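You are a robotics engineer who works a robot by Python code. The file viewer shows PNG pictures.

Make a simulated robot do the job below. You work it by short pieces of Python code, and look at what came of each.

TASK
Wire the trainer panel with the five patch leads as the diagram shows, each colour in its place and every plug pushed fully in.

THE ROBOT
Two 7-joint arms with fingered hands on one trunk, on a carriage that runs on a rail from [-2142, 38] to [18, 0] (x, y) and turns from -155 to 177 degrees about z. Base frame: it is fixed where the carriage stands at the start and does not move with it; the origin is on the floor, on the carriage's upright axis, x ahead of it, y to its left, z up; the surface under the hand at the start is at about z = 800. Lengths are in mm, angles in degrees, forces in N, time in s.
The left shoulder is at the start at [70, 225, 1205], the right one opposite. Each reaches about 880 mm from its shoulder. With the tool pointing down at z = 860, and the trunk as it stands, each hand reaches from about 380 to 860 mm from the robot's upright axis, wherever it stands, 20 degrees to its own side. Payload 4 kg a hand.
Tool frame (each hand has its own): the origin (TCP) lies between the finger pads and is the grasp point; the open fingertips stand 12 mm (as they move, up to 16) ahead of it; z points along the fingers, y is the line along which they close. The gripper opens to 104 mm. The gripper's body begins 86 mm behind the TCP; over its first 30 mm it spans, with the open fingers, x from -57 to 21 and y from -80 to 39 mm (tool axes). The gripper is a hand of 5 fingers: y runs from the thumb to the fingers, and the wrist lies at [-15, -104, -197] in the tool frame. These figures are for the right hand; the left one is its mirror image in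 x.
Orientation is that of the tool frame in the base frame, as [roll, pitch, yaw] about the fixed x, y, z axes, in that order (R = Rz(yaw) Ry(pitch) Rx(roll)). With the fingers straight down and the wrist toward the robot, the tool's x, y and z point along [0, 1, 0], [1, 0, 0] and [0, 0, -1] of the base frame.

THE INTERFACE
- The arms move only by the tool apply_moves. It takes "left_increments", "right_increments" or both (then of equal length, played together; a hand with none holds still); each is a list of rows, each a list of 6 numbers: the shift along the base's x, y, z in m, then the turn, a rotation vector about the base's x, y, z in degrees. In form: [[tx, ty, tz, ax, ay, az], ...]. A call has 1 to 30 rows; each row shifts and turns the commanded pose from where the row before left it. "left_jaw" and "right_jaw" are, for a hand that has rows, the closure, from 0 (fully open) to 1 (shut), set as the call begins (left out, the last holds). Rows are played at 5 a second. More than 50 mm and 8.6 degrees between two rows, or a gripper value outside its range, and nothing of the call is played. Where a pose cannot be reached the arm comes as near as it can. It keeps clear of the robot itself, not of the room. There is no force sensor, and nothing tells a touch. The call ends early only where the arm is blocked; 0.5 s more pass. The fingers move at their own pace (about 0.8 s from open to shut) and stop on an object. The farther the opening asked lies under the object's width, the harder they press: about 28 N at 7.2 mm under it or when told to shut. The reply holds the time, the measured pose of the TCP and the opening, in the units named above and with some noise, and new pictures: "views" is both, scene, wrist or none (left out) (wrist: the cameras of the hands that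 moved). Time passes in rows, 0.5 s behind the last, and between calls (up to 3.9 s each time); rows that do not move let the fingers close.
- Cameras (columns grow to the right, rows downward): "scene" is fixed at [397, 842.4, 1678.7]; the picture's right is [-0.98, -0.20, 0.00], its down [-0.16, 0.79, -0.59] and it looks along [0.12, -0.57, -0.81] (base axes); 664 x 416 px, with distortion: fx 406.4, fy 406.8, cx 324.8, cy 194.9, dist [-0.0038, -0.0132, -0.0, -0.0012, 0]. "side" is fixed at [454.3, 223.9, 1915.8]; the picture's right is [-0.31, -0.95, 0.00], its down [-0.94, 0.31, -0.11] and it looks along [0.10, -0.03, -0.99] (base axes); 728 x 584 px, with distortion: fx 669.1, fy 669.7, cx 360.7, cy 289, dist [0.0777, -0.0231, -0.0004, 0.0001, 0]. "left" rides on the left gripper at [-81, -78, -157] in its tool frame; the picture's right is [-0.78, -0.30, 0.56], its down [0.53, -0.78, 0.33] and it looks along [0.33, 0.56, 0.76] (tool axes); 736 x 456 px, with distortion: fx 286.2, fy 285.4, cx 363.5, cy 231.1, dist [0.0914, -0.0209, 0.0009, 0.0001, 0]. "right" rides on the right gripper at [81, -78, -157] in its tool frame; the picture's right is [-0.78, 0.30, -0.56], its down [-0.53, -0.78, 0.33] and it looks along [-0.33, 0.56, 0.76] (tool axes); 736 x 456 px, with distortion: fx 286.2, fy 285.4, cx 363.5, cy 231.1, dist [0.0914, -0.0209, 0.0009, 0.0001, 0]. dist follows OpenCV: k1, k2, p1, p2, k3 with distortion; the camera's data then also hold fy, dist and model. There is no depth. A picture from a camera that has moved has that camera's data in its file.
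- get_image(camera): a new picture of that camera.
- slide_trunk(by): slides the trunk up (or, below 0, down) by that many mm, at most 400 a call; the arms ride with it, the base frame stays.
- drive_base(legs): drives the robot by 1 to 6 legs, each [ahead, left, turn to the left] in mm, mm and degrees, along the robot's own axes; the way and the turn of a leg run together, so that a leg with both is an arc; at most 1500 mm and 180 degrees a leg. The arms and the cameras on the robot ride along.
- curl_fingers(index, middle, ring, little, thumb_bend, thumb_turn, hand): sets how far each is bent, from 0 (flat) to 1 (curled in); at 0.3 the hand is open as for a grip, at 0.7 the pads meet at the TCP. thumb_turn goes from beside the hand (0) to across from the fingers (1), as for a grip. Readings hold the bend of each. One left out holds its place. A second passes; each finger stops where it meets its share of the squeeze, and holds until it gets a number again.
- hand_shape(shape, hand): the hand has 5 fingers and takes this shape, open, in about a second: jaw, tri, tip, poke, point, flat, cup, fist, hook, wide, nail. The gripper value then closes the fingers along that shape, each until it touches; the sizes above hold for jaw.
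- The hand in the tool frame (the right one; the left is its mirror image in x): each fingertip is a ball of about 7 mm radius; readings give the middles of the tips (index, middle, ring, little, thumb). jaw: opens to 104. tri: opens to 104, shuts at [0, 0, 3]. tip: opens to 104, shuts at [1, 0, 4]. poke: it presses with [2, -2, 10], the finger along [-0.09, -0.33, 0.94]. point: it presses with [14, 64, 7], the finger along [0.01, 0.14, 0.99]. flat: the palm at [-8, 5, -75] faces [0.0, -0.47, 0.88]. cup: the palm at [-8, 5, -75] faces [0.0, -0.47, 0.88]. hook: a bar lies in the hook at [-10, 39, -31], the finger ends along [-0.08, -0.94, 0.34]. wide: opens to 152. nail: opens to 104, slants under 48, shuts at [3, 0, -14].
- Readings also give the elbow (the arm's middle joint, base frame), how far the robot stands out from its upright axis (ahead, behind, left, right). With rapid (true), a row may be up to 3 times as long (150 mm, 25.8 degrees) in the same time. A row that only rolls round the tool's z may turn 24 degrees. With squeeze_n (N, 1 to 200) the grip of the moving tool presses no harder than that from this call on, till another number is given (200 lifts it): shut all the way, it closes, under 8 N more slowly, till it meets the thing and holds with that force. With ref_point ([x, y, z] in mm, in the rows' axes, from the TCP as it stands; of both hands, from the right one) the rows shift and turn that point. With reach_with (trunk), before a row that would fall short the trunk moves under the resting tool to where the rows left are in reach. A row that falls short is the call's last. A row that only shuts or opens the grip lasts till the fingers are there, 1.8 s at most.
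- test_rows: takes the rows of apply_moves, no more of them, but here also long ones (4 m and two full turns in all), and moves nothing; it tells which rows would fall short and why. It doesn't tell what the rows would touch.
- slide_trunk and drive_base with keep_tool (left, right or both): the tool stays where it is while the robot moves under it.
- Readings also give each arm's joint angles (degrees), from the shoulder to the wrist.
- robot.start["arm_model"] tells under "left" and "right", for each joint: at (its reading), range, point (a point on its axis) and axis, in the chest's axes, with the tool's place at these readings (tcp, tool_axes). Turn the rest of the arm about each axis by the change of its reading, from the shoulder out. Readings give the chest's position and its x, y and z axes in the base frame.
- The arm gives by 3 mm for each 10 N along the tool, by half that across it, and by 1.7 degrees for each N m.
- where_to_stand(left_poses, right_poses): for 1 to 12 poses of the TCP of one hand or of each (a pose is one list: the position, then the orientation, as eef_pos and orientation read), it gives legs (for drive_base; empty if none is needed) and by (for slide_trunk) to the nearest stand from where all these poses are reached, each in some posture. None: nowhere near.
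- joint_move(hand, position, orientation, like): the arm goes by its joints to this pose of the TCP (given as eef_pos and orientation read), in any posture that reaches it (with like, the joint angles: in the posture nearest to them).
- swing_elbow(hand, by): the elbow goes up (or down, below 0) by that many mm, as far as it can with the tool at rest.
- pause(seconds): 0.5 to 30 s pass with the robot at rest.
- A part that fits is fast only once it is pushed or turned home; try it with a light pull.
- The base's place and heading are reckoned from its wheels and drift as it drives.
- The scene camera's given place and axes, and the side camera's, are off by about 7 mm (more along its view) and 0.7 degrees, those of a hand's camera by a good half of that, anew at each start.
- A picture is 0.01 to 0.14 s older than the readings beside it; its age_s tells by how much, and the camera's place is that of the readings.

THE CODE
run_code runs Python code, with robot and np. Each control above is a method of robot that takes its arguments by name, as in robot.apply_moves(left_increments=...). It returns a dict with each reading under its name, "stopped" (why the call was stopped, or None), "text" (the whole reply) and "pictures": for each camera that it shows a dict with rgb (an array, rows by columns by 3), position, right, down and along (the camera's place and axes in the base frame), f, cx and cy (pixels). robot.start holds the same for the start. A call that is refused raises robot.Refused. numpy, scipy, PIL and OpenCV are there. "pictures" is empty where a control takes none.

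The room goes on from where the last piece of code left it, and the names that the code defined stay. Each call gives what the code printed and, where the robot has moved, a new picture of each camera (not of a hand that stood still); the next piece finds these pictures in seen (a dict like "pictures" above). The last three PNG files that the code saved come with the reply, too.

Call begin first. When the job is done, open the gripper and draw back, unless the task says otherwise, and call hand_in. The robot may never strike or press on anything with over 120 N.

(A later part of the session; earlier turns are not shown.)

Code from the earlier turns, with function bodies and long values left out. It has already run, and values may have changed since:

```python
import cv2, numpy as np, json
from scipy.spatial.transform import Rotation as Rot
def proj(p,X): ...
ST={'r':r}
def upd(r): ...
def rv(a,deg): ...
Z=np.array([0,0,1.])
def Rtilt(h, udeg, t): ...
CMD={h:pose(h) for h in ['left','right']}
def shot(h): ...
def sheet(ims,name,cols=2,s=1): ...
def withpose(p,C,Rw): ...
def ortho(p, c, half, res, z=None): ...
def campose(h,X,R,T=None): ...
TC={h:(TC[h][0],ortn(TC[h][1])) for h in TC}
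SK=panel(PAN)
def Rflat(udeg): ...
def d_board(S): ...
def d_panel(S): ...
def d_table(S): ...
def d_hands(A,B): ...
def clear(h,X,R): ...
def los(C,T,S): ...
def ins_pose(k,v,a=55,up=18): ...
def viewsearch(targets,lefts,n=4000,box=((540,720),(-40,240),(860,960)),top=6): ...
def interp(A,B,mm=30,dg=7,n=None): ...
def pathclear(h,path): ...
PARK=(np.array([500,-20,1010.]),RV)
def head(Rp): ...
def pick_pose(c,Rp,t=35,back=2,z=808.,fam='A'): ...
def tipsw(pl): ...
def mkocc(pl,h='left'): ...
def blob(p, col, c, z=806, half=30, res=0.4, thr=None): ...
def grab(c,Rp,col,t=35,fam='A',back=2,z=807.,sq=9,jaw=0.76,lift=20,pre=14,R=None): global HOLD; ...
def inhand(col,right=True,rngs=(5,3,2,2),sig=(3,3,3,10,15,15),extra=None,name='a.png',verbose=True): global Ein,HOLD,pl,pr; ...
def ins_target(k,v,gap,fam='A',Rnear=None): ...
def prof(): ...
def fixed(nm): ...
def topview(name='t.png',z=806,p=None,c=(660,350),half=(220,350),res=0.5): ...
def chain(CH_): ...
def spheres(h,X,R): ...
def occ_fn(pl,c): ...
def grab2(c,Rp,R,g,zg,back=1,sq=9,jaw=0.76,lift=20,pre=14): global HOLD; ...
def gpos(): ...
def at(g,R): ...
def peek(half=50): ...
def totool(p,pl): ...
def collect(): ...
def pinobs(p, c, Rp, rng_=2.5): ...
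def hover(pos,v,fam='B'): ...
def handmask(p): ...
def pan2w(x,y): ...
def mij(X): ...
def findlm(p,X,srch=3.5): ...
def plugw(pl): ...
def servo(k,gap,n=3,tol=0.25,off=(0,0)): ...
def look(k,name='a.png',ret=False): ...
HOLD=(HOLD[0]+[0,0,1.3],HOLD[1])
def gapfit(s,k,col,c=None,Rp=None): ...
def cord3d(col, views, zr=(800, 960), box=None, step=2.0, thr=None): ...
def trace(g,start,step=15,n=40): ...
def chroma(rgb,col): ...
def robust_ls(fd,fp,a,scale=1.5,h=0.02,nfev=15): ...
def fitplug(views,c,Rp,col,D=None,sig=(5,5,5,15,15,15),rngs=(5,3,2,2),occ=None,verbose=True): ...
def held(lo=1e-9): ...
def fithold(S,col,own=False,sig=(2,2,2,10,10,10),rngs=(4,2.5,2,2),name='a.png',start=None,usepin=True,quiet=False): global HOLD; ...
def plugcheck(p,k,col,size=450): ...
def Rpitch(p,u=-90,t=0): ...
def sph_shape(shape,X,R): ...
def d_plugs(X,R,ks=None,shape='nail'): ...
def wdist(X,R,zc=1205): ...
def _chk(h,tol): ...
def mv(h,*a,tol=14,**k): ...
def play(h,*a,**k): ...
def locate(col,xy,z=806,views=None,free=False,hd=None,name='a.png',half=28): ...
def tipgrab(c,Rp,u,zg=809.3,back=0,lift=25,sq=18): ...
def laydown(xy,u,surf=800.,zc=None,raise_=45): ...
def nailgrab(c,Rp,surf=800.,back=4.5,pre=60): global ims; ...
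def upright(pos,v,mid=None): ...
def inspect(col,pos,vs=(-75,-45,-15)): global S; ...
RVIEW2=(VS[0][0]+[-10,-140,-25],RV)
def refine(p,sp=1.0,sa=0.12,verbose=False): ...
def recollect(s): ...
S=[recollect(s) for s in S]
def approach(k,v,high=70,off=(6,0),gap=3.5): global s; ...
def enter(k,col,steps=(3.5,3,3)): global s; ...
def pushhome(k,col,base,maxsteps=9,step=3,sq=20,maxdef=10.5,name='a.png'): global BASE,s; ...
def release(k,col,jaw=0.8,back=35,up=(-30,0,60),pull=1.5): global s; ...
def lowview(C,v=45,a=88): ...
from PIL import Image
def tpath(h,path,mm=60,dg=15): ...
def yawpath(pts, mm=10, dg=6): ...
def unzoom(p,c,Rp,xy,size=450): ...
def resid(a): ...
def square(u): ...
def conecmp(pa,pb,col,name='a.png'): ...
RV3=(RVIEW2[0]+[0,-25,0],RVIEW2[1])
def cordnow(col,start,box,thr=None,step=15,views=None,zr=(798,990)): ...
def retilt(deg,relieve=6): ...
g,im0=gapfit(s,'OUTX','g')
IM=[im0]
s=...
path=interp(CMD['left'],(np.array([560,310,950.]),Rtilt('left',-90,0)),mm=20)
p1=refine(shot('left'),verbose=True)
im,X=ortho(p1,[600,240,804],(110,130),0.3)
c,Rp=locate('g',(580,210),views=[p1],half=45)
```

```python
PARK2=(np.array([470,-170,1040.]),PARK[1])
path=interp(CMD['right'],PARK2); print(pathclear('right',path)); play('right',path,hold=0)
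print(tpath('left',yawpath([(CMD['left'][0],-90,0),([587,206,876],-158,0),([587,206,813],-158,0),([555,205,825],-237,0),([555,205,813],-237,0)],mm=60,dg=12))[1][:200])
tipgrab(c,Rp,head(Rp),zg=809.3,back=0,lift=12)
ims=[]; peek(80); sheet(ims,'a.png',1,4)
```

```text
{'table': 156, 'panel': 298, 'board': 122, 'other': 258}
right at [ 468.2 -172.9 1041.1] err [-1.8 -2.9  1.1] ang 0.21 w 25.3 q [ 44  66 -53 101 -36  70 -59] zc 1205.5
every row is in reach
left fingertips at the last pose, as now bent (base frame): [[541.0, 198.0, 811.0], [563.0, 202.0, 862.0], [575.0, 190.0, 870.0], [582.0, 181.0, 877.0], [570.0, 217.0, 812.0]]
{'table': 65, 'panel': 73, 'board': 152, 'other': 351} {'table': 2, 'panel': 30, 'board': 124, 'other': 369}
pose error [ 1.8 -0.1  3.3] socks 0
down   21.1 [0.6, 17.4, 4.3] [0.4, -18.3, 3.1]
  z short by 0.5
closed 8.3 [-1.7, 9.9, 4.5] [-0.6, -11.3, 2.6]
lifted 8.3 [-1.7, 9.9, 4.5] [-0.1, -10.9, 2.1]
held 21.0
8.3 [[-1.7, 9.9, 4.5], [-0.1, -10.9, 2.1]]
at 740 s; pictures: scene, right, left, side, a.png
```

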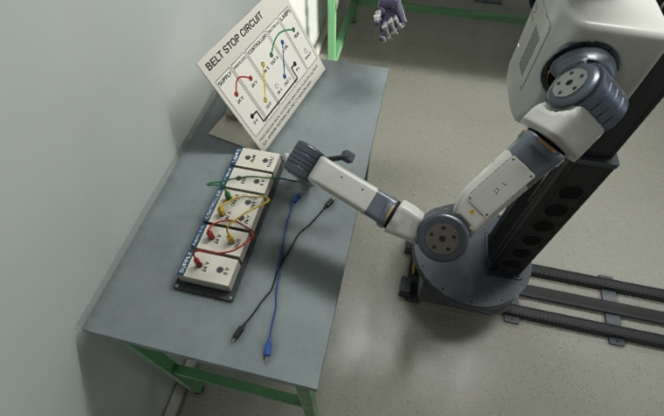

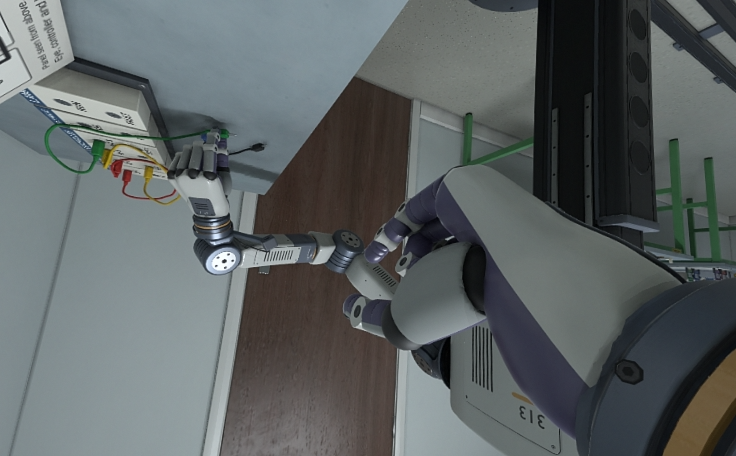

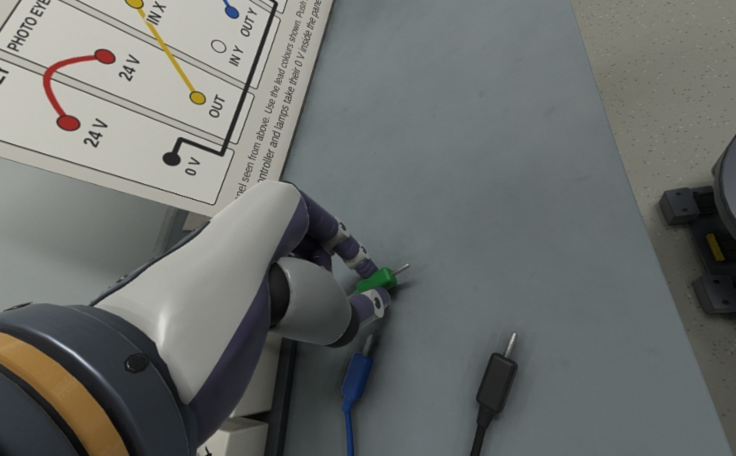

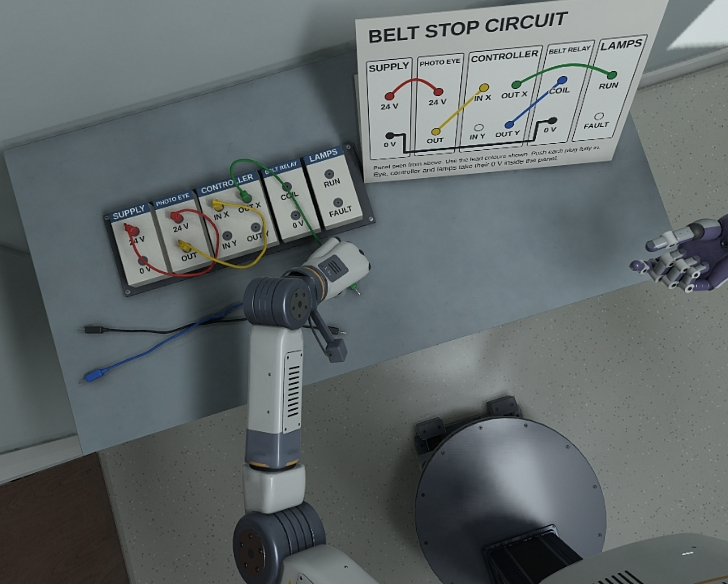

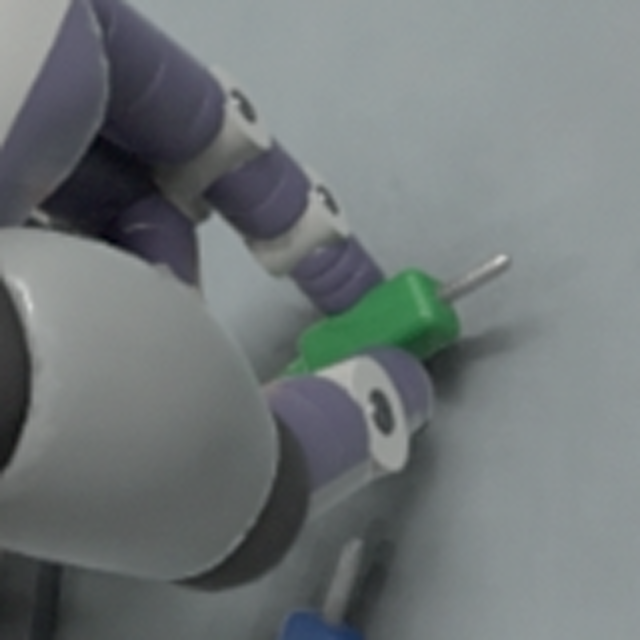

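```python
X0=CMD['left'][0].copy()
play('left',yawpath([(X0,-158.4,0),([556,200,826],-237,0)],mm=7,dg=5),hold=1); print(held())
laydown((556,200),-237,raise_=55)
path=yawpath([(CMD['left'][0],-237,0),([545,240,900],-160,0),([545,290,920],-90,0)],mm=20,dg=7); print(pathclear('left',path)); play('left',path,hold=3,quiet=True)
p1=refine(shot('left'),verbose=True)
im,X=ortho(p1,[590,220,804],(110,130),0.3); Image.fromarray(np.clip(255*(im/255.)**0.7,0,255).astype(np.uint8)).save('b.png')
c,Rp=locate('g',(556,200),views=[p1],half=35)
```

```text
left at [556.3 200.7 829.4] err [0.3 0.7 3.4] ang 0.37 w 7.4 q [  59   23  -56   52   87 -109 -121] zc 1205.9
20.5
held 20.5
{'table': 58, 'panel': 100, 'board': 190, 'other': 325}
refine left 4 socks 17 all; X [546.1 290.1 922.3] X-cmd [1.1 0.1 2.3] d [-0.41, 0.16, -0.8, -0.11, 0.05, -0.01] rms px 0.06
g c [557.4 201.9 806. ] head 126.0 pitch 0.0 roll -10.2 n [68] bias -0.05
at 754 s; pictures: scene, left, side, b.png, a.png
```

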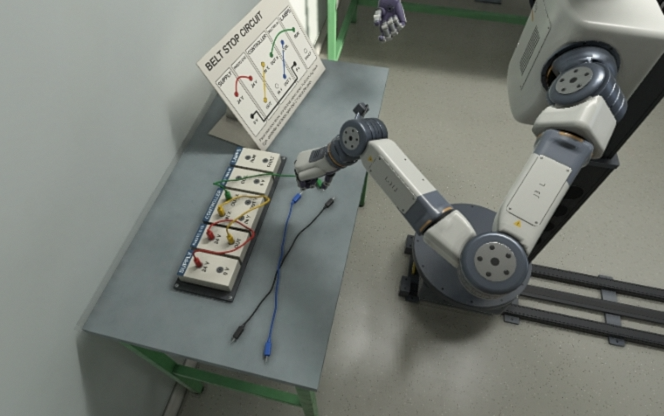

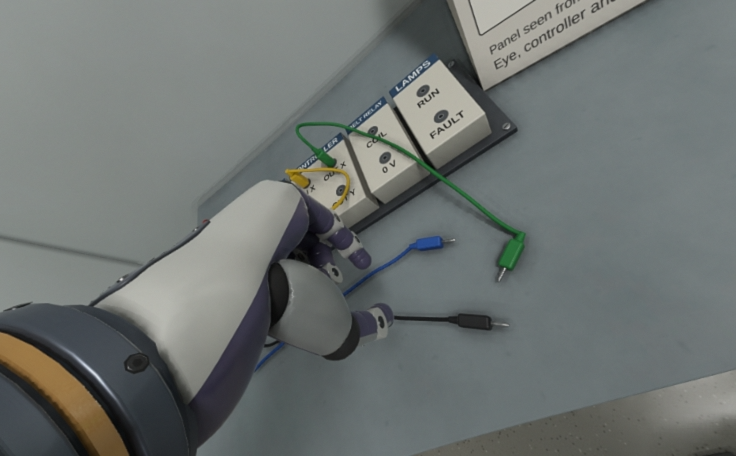

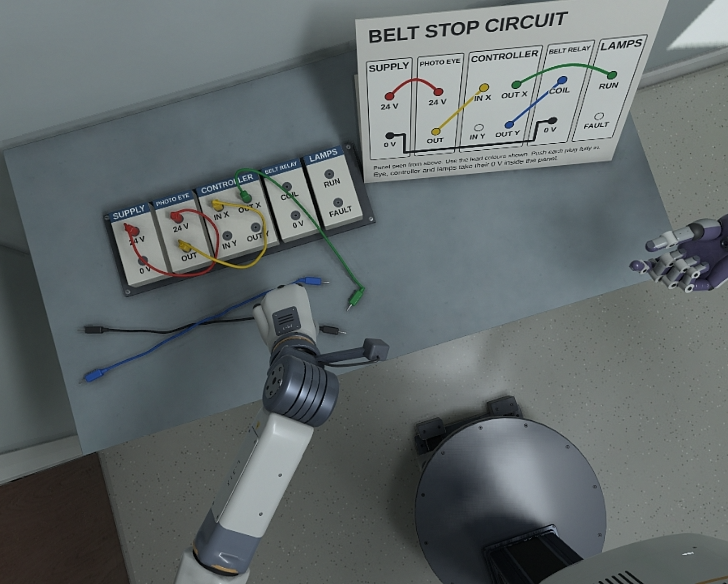

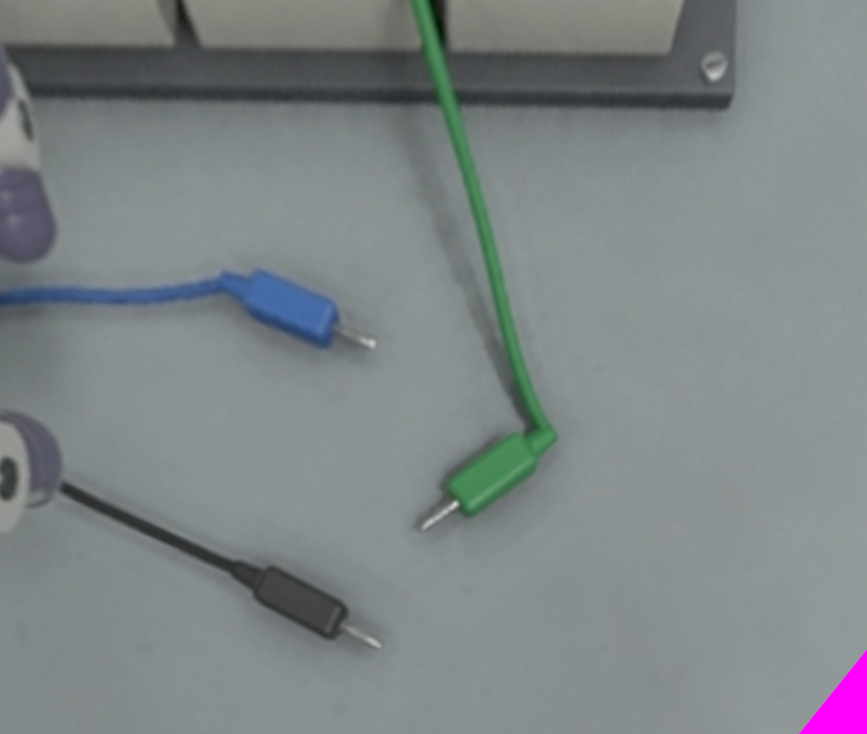

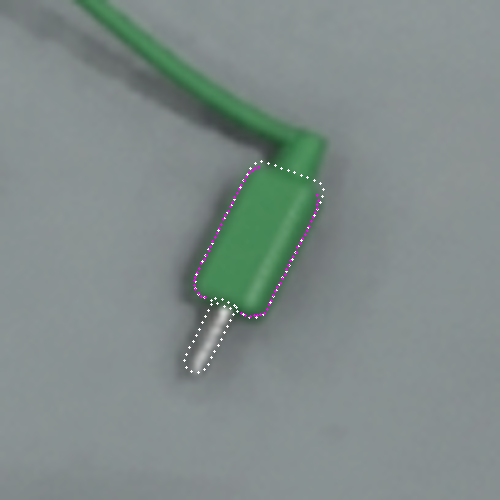

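```python
def precheck(c,Rp,pre=60):
    R=Rtilt('left',head(Rp)+180,-50); A=(CMD['left'][0]+[0,0,25],CMD['left'][1]); path=interp(A,at(c+[0,0,pre],R))+[at(c+[0,0,3],R)]
    cl=pathclear('left',path); t=tpath('left',[A]+path)[1]; print(cl,t[:200]); return t.startswith('every row') and min(cl['board'],cl['other'],cl['panel'])>15
if precheck(c,Rp):
    nailgrab(c,Rp,surf=800.); sheet(ims,'a.png',1,5)
```

```text
{'table': -8, 'panel': 46, 'board': 94, 'other': 154} every row is in reach
left fingertips at the last pose, as now bent (base frame): [[566.0, 228.0, 802.0], [566.0, 186.0, 842.0], [561.0, 187.0, 860.0], [559.0, 189.0, 872.0], [532.0, 202.0, 802.0]]
{'table': 58, 'panel': 65, 'board': 119, 'other': 154} {'table': 1, 'panel': 46, 'board': 94, 'other': 170}
left at [550.  214.3 862.6] err [-0.6  1.7  4.2] ang 0.49 w 24.0 q [  78   14 -109   73   51 -116   81] zc 1206.1
pose error [ 1.2 -1.4  4. ] socks 0
down   24.0 [-1.4, 19.2, -13.7] [-1.5, -20.0, -14.7]
  z short by -0.6
closed 6.9 [-4.0, 10.4, -12.7] [-3.4, -13.4, -16.6]
lifted 6.4 [-3.0, 10.2, -13.0] [-3.5, -12.8, -14.5]
held 23.1
6.4 [[-3.0, 10.2, -13.0], [-3.5, -12.8, -14.5]]
at 765 s; pictures: scene, left, side, a.png
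```

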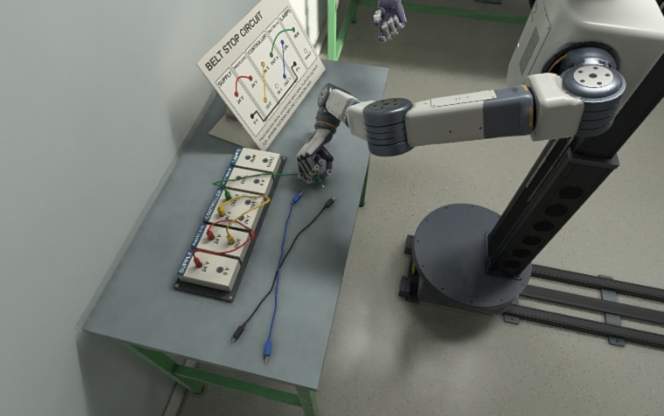

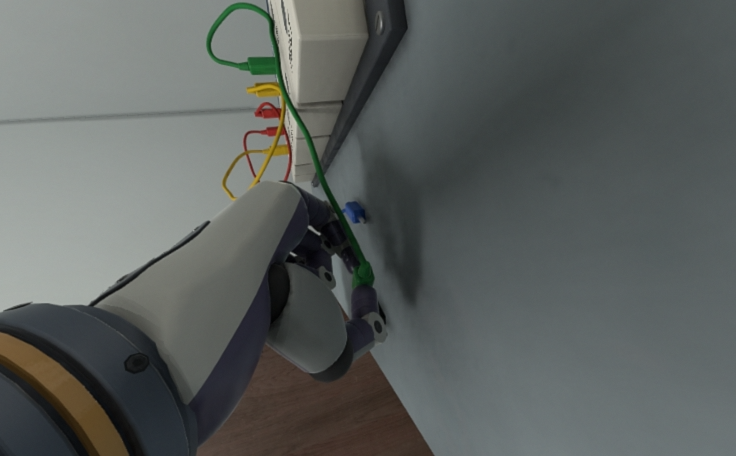

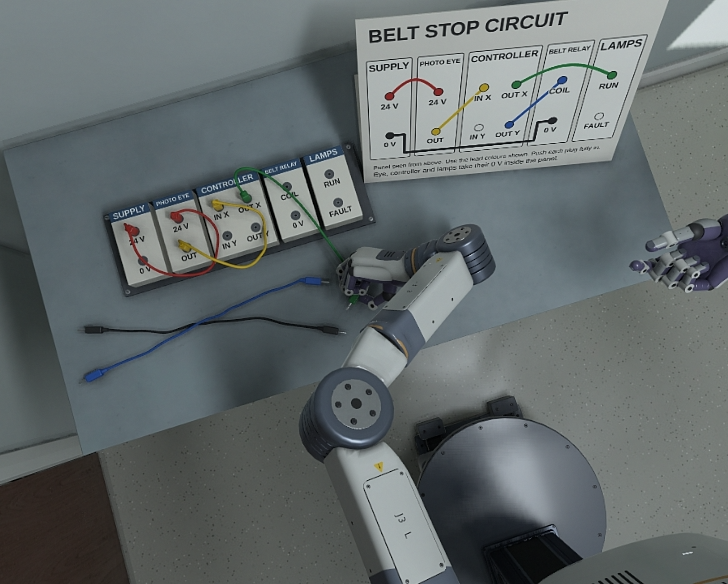

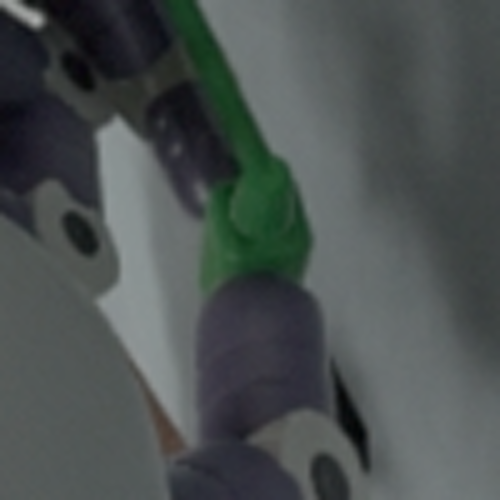

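```python
def rview(Cam,yaw):
    R=rv(Z,yaw)@RVIEW2[1]; return np.array(Cam,float)-R@TC['right'][0],R
print(RV3[0]+RV3[1]@TC['right'][0])
def rcheck(T_,lefts,k):
    Sr=spheres('right',*T_); p=withpose(seen['right'] if 'right' in seen else S[-1]['pr'],*campose('right',*T_))
    print(T_[0].round(),'board',round(d_board(Sr)),'table',round(d_table(Sr)),'panel',round(d_panel(Sr)),'other',[round(d_hands(Sr,sph_shape('nail',*L))) for L in lefts],'uv',proj(p,SK[k]+[0,0,15])[0].round(),'dist',round(np.linalg.norm(p['position']-SK[k])),'los board',round(d_board(np.c_[np.linspace(p['position'],SK[k]+[0,0,5],40),np.zeros(40)])))
lefts=[hover([680,240,892],v) for v in (-85,-55,-25)]+[hover(SK['RUN']+[0,0,-14],v) for v in (-60,-45)]
for L in lefts: print(clear('left',*L),wdist(*L),d_plugs(*L))
for Cam,yaw in (([657,-70,919],0),([645,-110,915],0),([635,-100,915],-8),([625,-90,915],-12),([640,-70,915],8)):
    rcheck(rview(Cam,yaw),lefts,'RUN')
```

```text
[657.4 -65.  925.8]
{'table': 109, 'panel': 67, 'board': 141, 'other': 430} 536 {'P24': 134, 'S24': 194, 'OUTX': 67, 'POUT': 118, 'INX': 91}
{'table': 109, 'panel': 67, 'board': 154, 'other': 387} 478 {'P24': 160, 'S24': 218, 'OUTX': 81, 'POUT': 136, 'INX': 109}
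{'table': 109, 'panel': 70, 'board': 146, 'other': 304} 471 {'P24': 167, 'S24': 231, 'OUTX': 88, 'POUT': 152, 'INX': 117}
{'table': 45, 'panel': 3, 'board': 47, 'other': 369} 578 {'P24': 157, 'S24': 229, 'OUTX': 45, 'POUT': 156, 'INX': 90}
{'table': 45, 'panel': 3, 'board': 40, 'other': 325} 568 {'P24': 171, 'S24': 242, 'OUTX': 62, 'POUT': 164, 'INX': 106}
[568. 101. 922.] board 49 table 62 panel 125 other [142, 129, 96, 93, 52] uv [ 32. 147.] dist 284 los board 24
[556.  61. 918.] board 47 table 58 panel 149 other [183, 170, 127, 134, 92] uv [ 38. 167.] dist 323 los board 23
[571.  82. 918.] board 59 table 58 panel 127 other [157, 143, 115, 112, 72] uv [100. 178.] dist 318 los board 25
[574.  96. 918.] board 71 table 58 panel 119 other [143, 130, 105, 99, 59] uv [114. 180.] dist 313 los board 26
[528.  87. 918.] board 60 table 58 panel 162 other [175, 162, 104, 118, 78] uv [-140.  114.] dist 289 los board 26
at 765 s; pictures: none, as the robot has not moved
```

```python
RV4=rview([630,-78,912],-10); rcheck(RV4,lefts,'RUN')
mv('left',d=[0,0,15],mm=8,quiet=True)
upright([670,235,892],-55,mid=[590,215,905])
path=interp(CMD['right'],RV4); print(pathclear('right',path)); play('right',path,hold=3)
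inspect('g',[670,235,892],vs=(-25,-85,-55))
```

```text
[572. 106. 915.] board 67 table 55 panel 116 other [136, 123, 98, 91, 52] uv [ 93. 177.] dist 300 los board 27
{'table': 42, 'panel': 54, 'board': 118, 'other': 164}
6.4 [[-3.0, 10.2, -13.0], [-3.5, -12.8, -14.5]]
left at [674.7 234.4 914.3] err [1.4 2.8 3.4] ang 0.31 w 6.4 q [ 71  54 -90  97  30 -42 120] zc 1203.2
6.4 [[-3.0, 10.2, -13.0], [-3.5, -12.8, -14.5]]
{'table': 55, 'panel': 116, 'board': 67, 'other': 113}
right at [571.1 104.4 914.6] err [-1.3 -1.3 -0. ] ang 0.46 w 25.3 q [ 48  23 -68  77 -59  41 -50] zc 1205.0
hold [-1.4 -0.5 -7.8] [0.673, -0.009, 0.74] tip [16.8 -0.8 12.1] sd [0.25, 0.27, 0.33] n [37, 36, 38] marks [(29, 3), (15, 4), (26, 4)] pin [(0.15, 3.9), (0.1, 3.8), (0.15, 3.7)] tips in plug [[-6.4, -10.4, 2.2], [-6.7, 13.2, 2.7]]
at 780 s; pictures: scene, right, left, side, a.png
```

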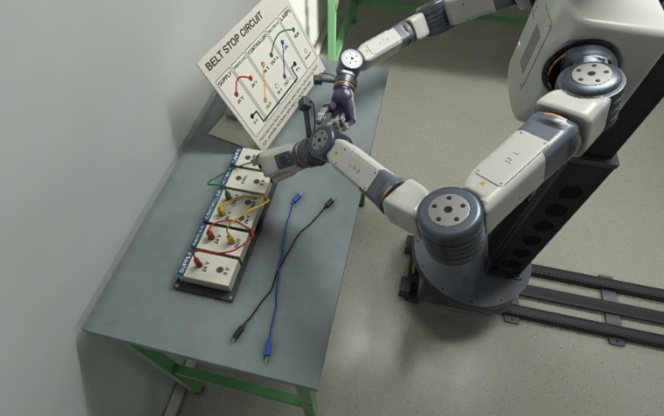

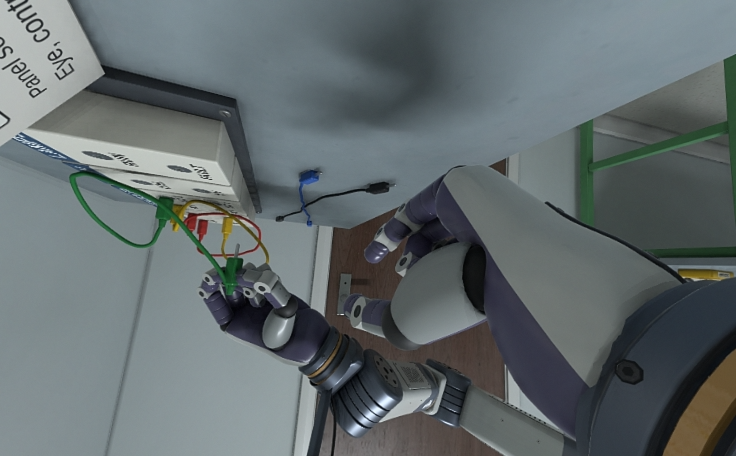

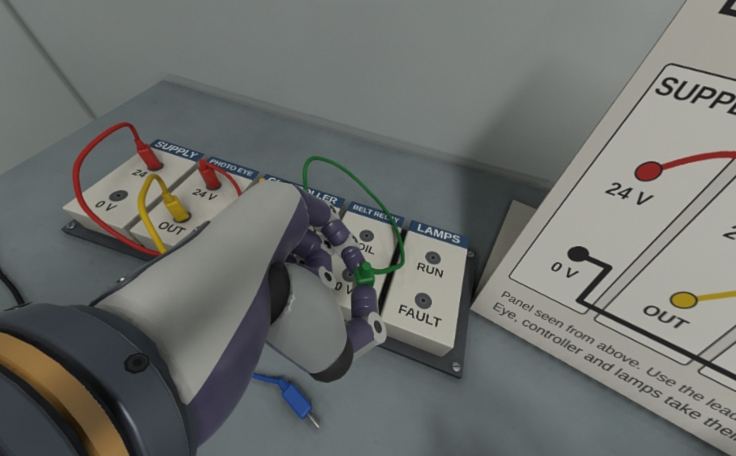

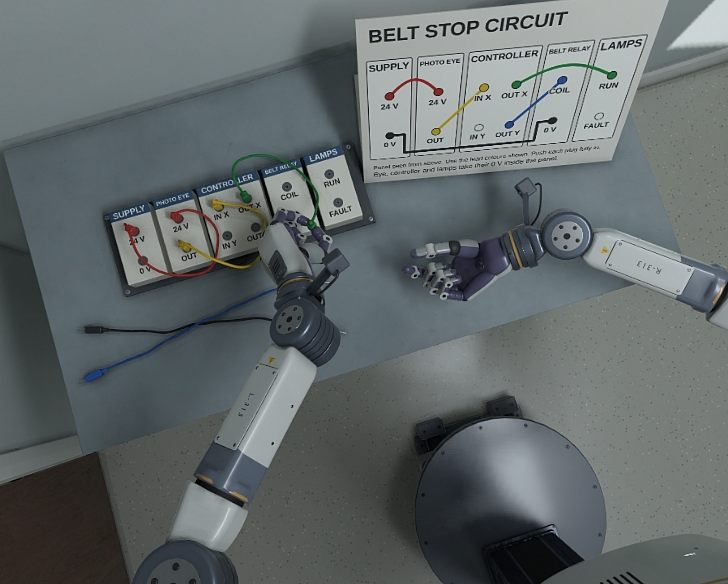

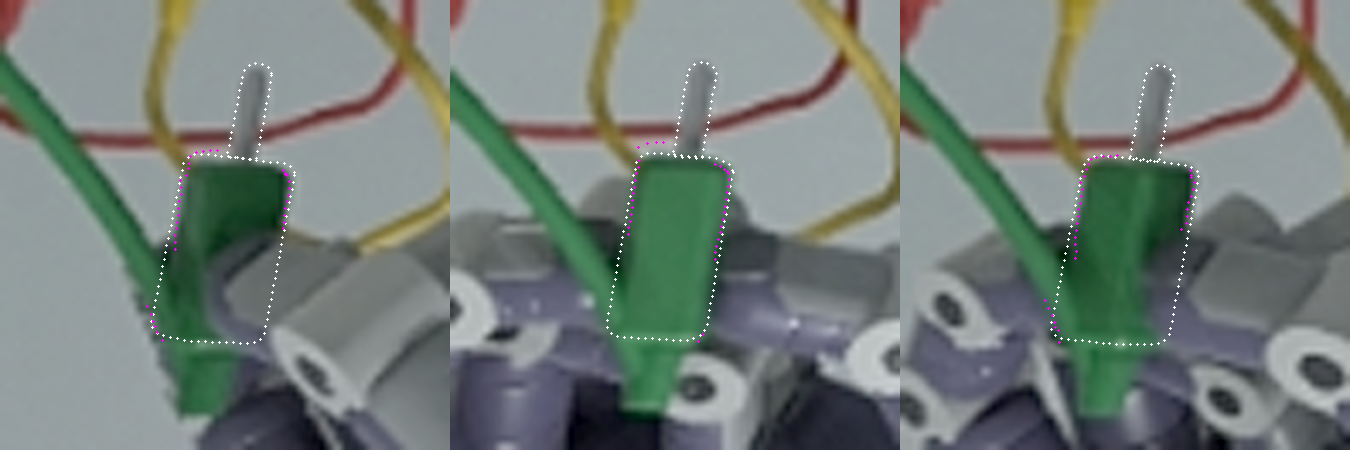

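```python
approach('RUN',-55,high=45,off=(-4,4)); conecmp(S[-1]['pl'],s['pl'],'g',name='b.png')
```

```text
{'table': 110, 'panel': 68, 'board': 75, 'other': 114} {'table': 65, 'panel': 23, 'board': 54, 'other': 88} {'P24': 160, 'S24': 232, 'OUTX': 50, 'POUT': 157, 'INX': 94}
left at [765.7 179.2 872.3] err [0.6 0.6 3.3] ang 0.76 w 6.7 q [ 69  35 -90  70  28 -33 120] el [ 344  401 1105] zc 1208.9
  tip-socket [1.14, 0.78, 11.58] axis [-0.003, -0.002] marks 15
  tip-socket [-0.65, -0.01, 2.79] axis [-0.003, -0.002] marks 18
  tip-socket [0.12, 0.63, 3.81] axis [-0.003, -0.001] marks 17
  tip-socket [-0.71, -0.78, 2.76] axis [-0.003, -0.002] marks 17
  model tip [-0.71, -0.78, 2.76] right pin off None w 6.7 [[-4.9, 10.1, -13.1], [-3.1, -13.2, -16.0]] (17, 3)
mm per px 0.6689311999328222
at 788 s; pictures: scene, left, side, a.png, b.png
```

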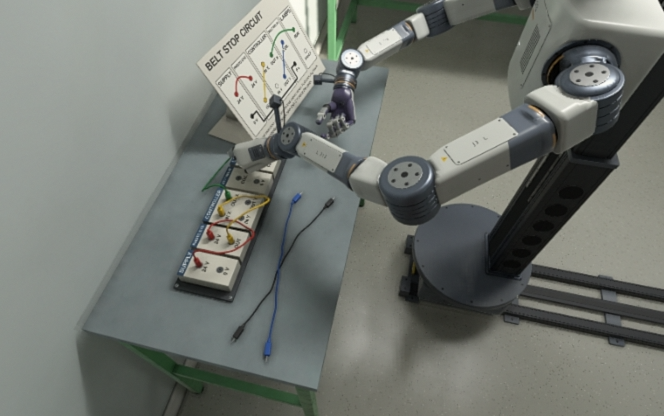

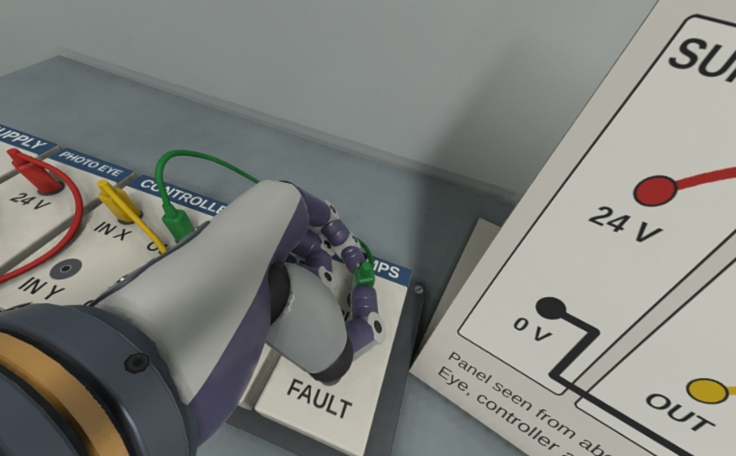

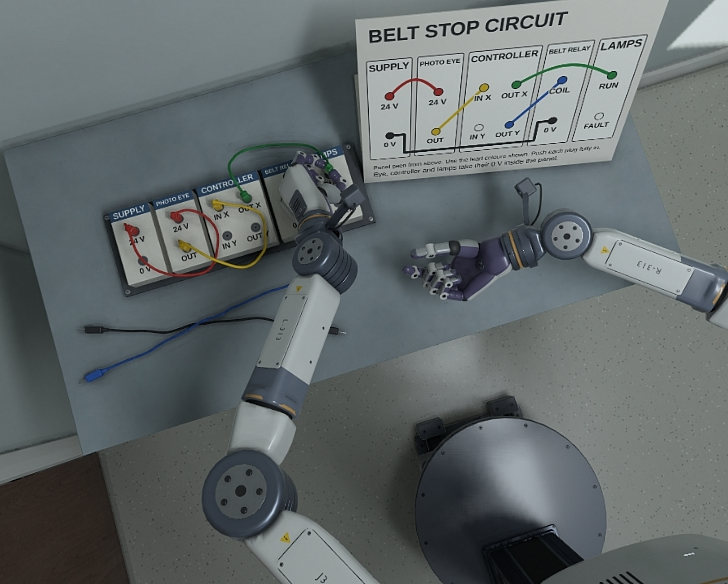

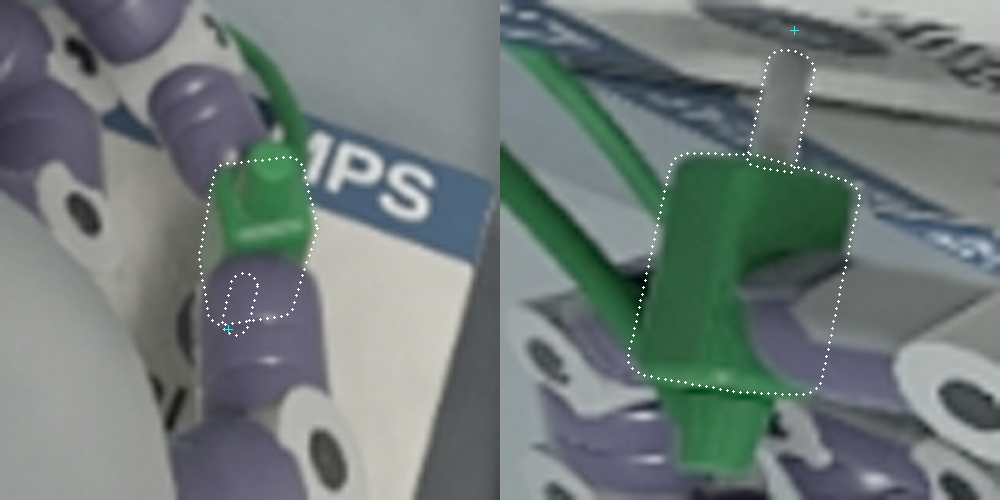

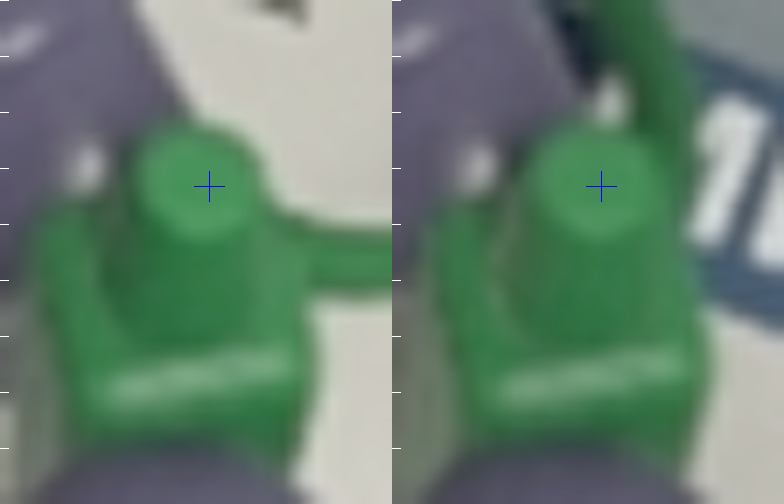

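```python
mv('left',d=[0.45,0.5,0],hold=3,quiet=True); s=look('RUN'); base=s['pl']['X'][2]-CMD['left'][0][2]; print('base',base)
g=enter('RUN','g')
```

```text
model tip [0.32, -0.55, 2.69] right pin off None w 6.7 [[-4.9, 10.1, -13.1], [-3.1, -13.2, -16.0]] (16, 3)
base 3.373169505881606
  model tip [0.02, 0.49, 0.39] right pin off (np.float64(0.85), [0.89, -0.46, -0.0]) w 6.7 [[-4.9, 10.1, -13.1], [-3.1, -13.2, -16.0]] (17, 3)
    gap 14.5 foot xy [0.  0.6] axis [0.01, 0.0] slip [-0.2  0.   0.1] X-cmd [0.5 1.2 4.6] n 54
  model tip [-0.26, -0.31, -2.5] right pin off (np.float64(-0.25), [0.89, -0.46, -0.0]) w 7.0 [[-4.9, 10.1, -13.1], [-2.4, -12.9, -16.0]] (16, 3)
    gap 12.0 foot xy [-0.5 -0.3] axis [0.01, -0.01] slip [-0.4  0.   0.5] X-cmd [0.2 0.6 4.7] n 55
  model tip [-0.09, -0.02, -4.96] right pin off None w 5.7 [[-5.6, 9.3, -12.5], [-2.7, -12.6, -14.9]] (16, 2)
    gap 10.1 foot xy [ 0.1 -0.1] axis [0.01, -0.01] slip [ 0.1 -0.   1.1] X-cmd [0.2 0.7 5.2] n 57
at 793 s; pictures: scene, left, side, a.png
```

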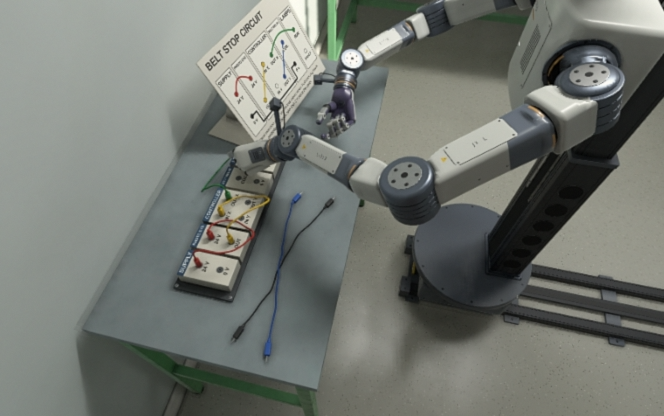

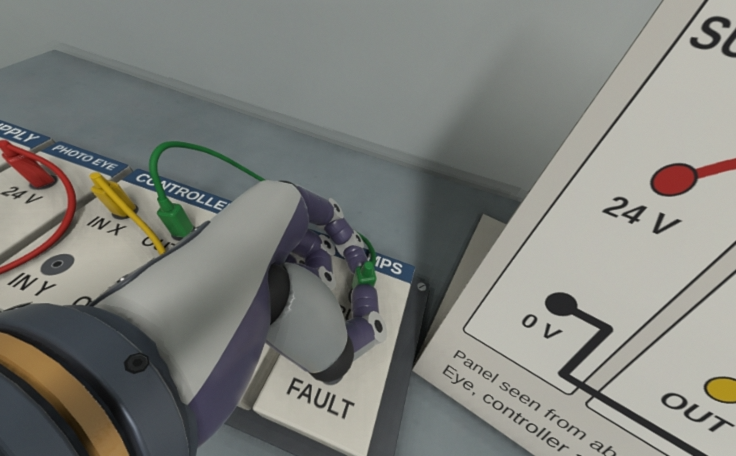

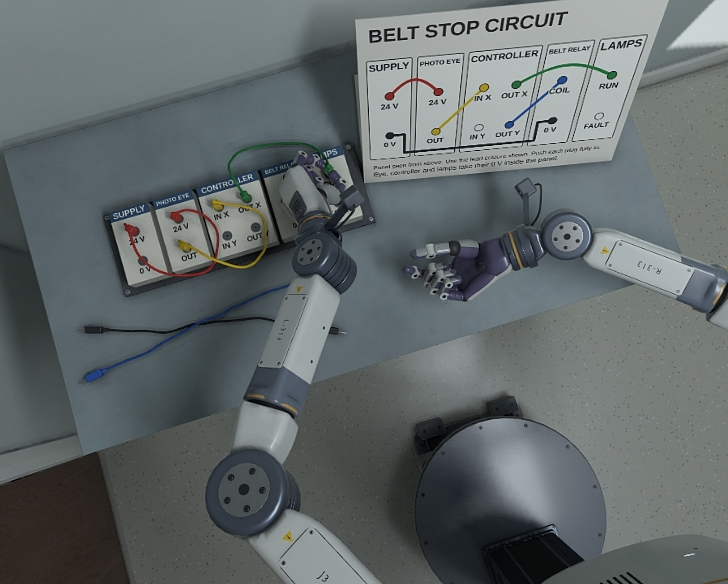

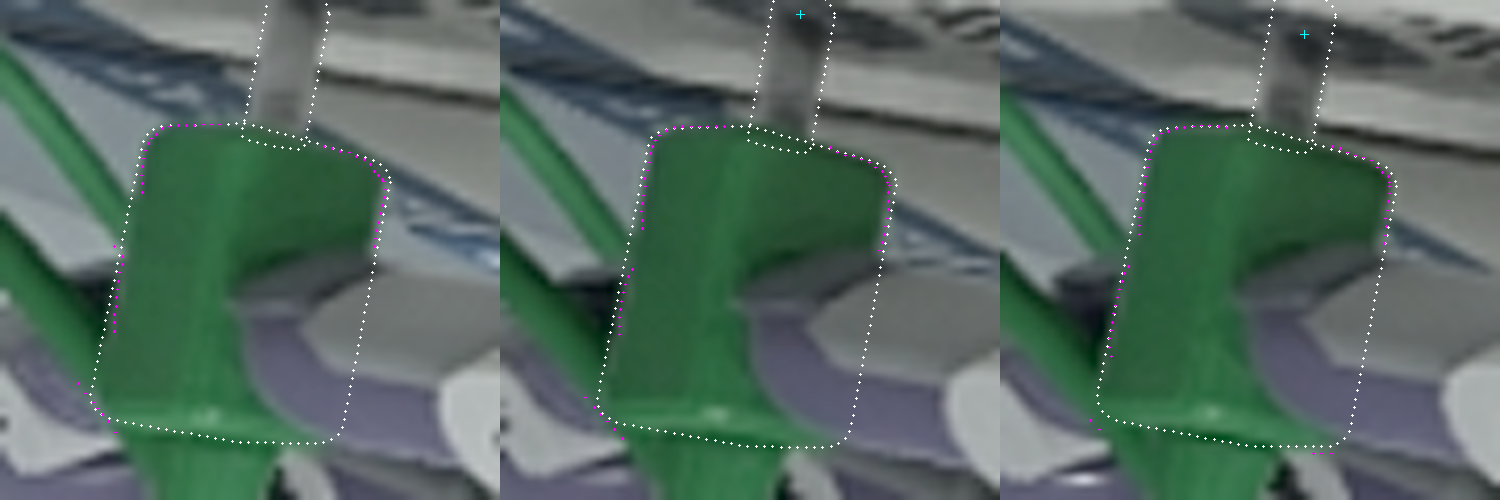

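```python
g=pushhome('RUN','g',base=4.0)
```

```text
gap 7.1 foot xy [0.2 0.5] axis [0.01, 0.0] slip [-0.5  0.1  0.5] X-cmd [0.8 1.1 5.8] n 56
    gap 5.6 foot xy [0.6 1. ] axis [0.02, 0.01] slip [-0.3  0.1  0.4] X-cmd [0.8 1.5 7.4] n 55
    gap 5.2 foot xy [0.5 0.8] axis [0.01, 0.01] slip [-0.3  0.1  0.8] X-cmd [1.  1.4 9.6] n 55
    gap 4.5 foot xy [0.9 1. ] axis [0.01, 0.02] slip [-0.1  0.   1.3] X-cmd [ 1.   1.5 11.5] n 55
    gap 0.8 foot xy [0.3 1. ] axis [0.0, -0.0] slip [-0.2  0.1  1.2] X-cmd [ 0.7  1.7 10.8] n 48
    gap 0.3 foot xy [0.6 0.9] axis [-0.0, 0.0] slip [-0.1  0.   1.4] X-cmd [ 0.9  1.5 12.1] n 54
tips [[-4.6, 9.2, -14.0], [8.9, -2.9, -58.1], [24.5, -4.4, -64.4], [37.2, -6.4, -70.8], [-4.2, -13.0, -15.0]] 22.2
at 801 s; pictures: scene, left, side, a.png
```

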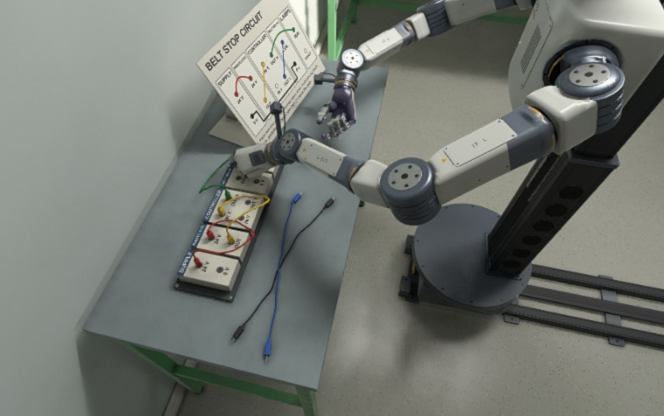

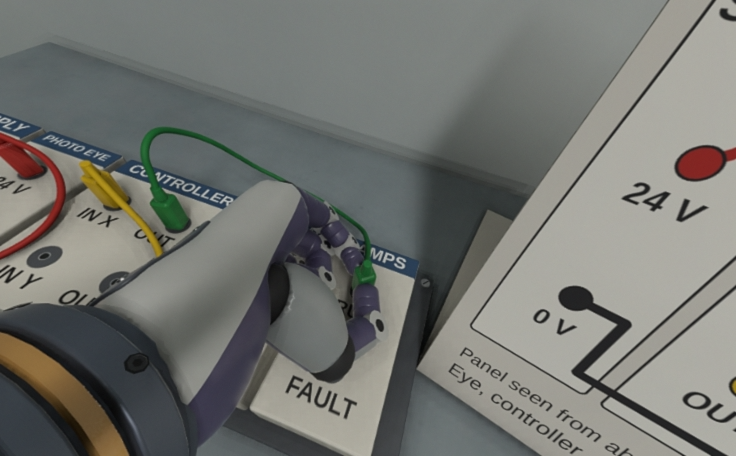

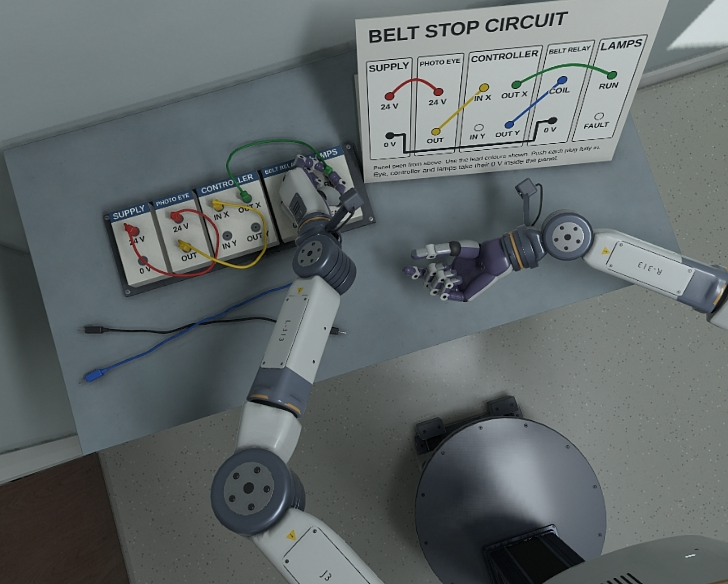

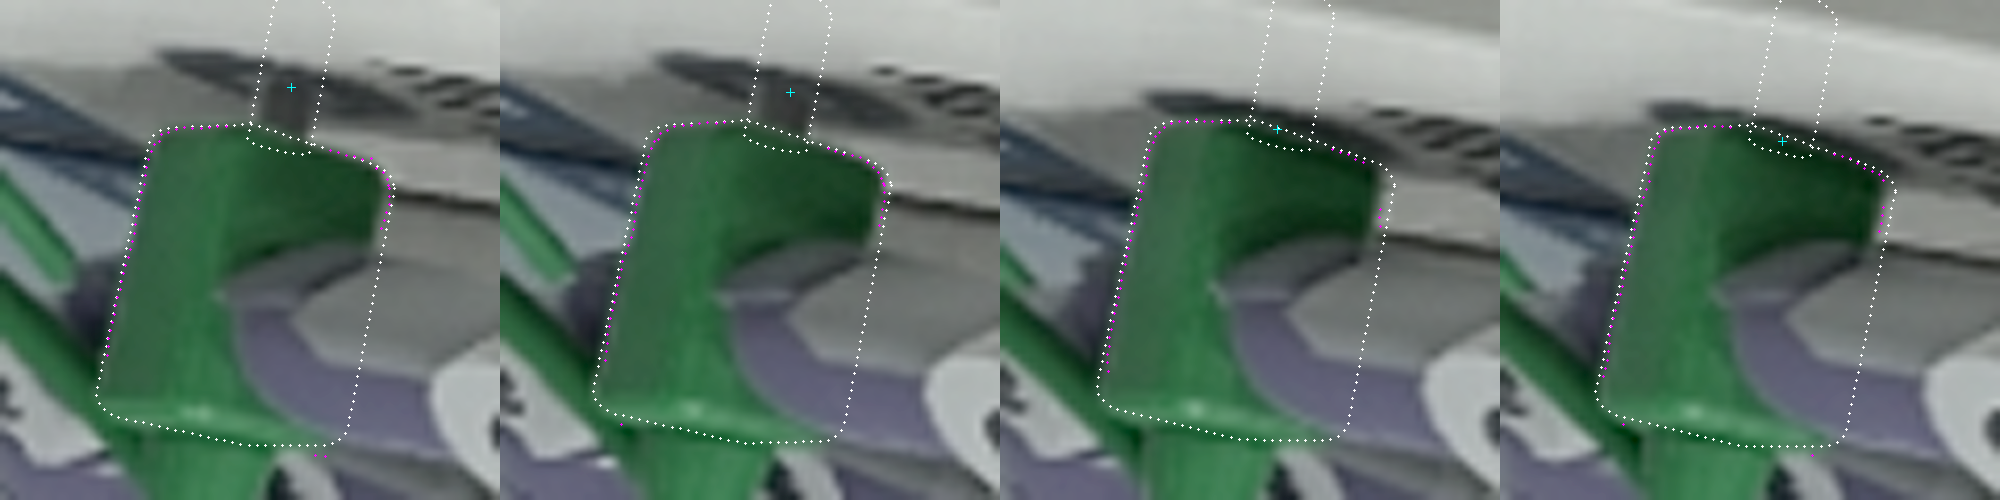

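```python
im=release('RUN','g',jaw=0.8,up=(-30,10,70))
path=interp(CMD['right'],PARK); print(pathclear('right',path)); play('right',path,hold=0,quiet=True)
A=CMD['left']; B=(np.array([590,400,975.]),Rtilt('left',-75,15)); C=(np.array([545,705,905.]),Rtilt('left',-85,0))
path=interp(A,B,mm=30)+interp(B,C,mm=30); print(pathclear('left',path)); play('left',path,hold=3)
p1=refine(shot('left'),verbose=True)
im,X=ortho(p1,[590,590,804],(110,130),0.3); Image.fromarray(np.clip(255*(im/255.)**0.7,0,255).astype(np.uint8)).save('b.png')
c,Rp=locate('b',(570,653),views=[p1],half=35)
for k in ('OUTY','COIL'):
    for v in (-60,-45,-30,-15,0,15):
        T_=hover(SK[k]+[0,0,-14],v); d=d_plugs(*T_); print(k,v,{a:b for a,b in d.items() if b<40},wdist(*T_))
```

```text
gap 0.8 foot xy [-0.2  0.3] axis [0.0, -0.01] slip [-0.9  0.1 -0.2] X-cmd [0.9 0.9 4.6] n 46
{'table': 71, 'panel': 141, 'board': 76, 'other': 148}
{'table': 112, 'panel': 101, 'board': 151, 'other': 251}
left at [544.4 703.7 908.7] err [-0.6 -1.3  3.7] ang 0.37 w 21.3 q [ 78  75 -97  48 121 -42 -34] zc 1209.4
refine left 1 socks 4 all; X [544.9 704.1 909.1] X-cmd [-0.1 -0.9  4.1] d [0.14, 0.63, -0.01, 0.01, -0.01, 0.03] rms px 0.04
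b c [568.5 648.2 806. ] head 98.9 pitch -0.0 roll -9.8 n [68] bias -0.07
OUTY -60 {'OUTX': 16, 'POUT': 24, 'INX': 6} 558
OUTY -45 {'OUTX': 25, 'INX': 14} 536
OUTY -30 {'OUTX': 32, 'INX': 25} 527
OUTY -15 {'OUTX': 37, 'INX': 33} 532
OUTY 0 {} 552
OUTY 15 {'OUTX': 37} 582
COIL -60 {'OUTX': -10, 'INX': 24} 585
COIL -45 {'OUTX': 1} 569
COIL -30 {'OUTX': 5, 'RUN': 35} 566
COIL -15 {'OUTX': 4, 'RUN': 27} 577
COIL 0 {'OUTX': 12, 'RUN': 21} 602
COIL 15 {'OUTX': 23, 'RUN': 15} 636
at 815 s; pictures: scene, right, left, side, b.png, a.png
```

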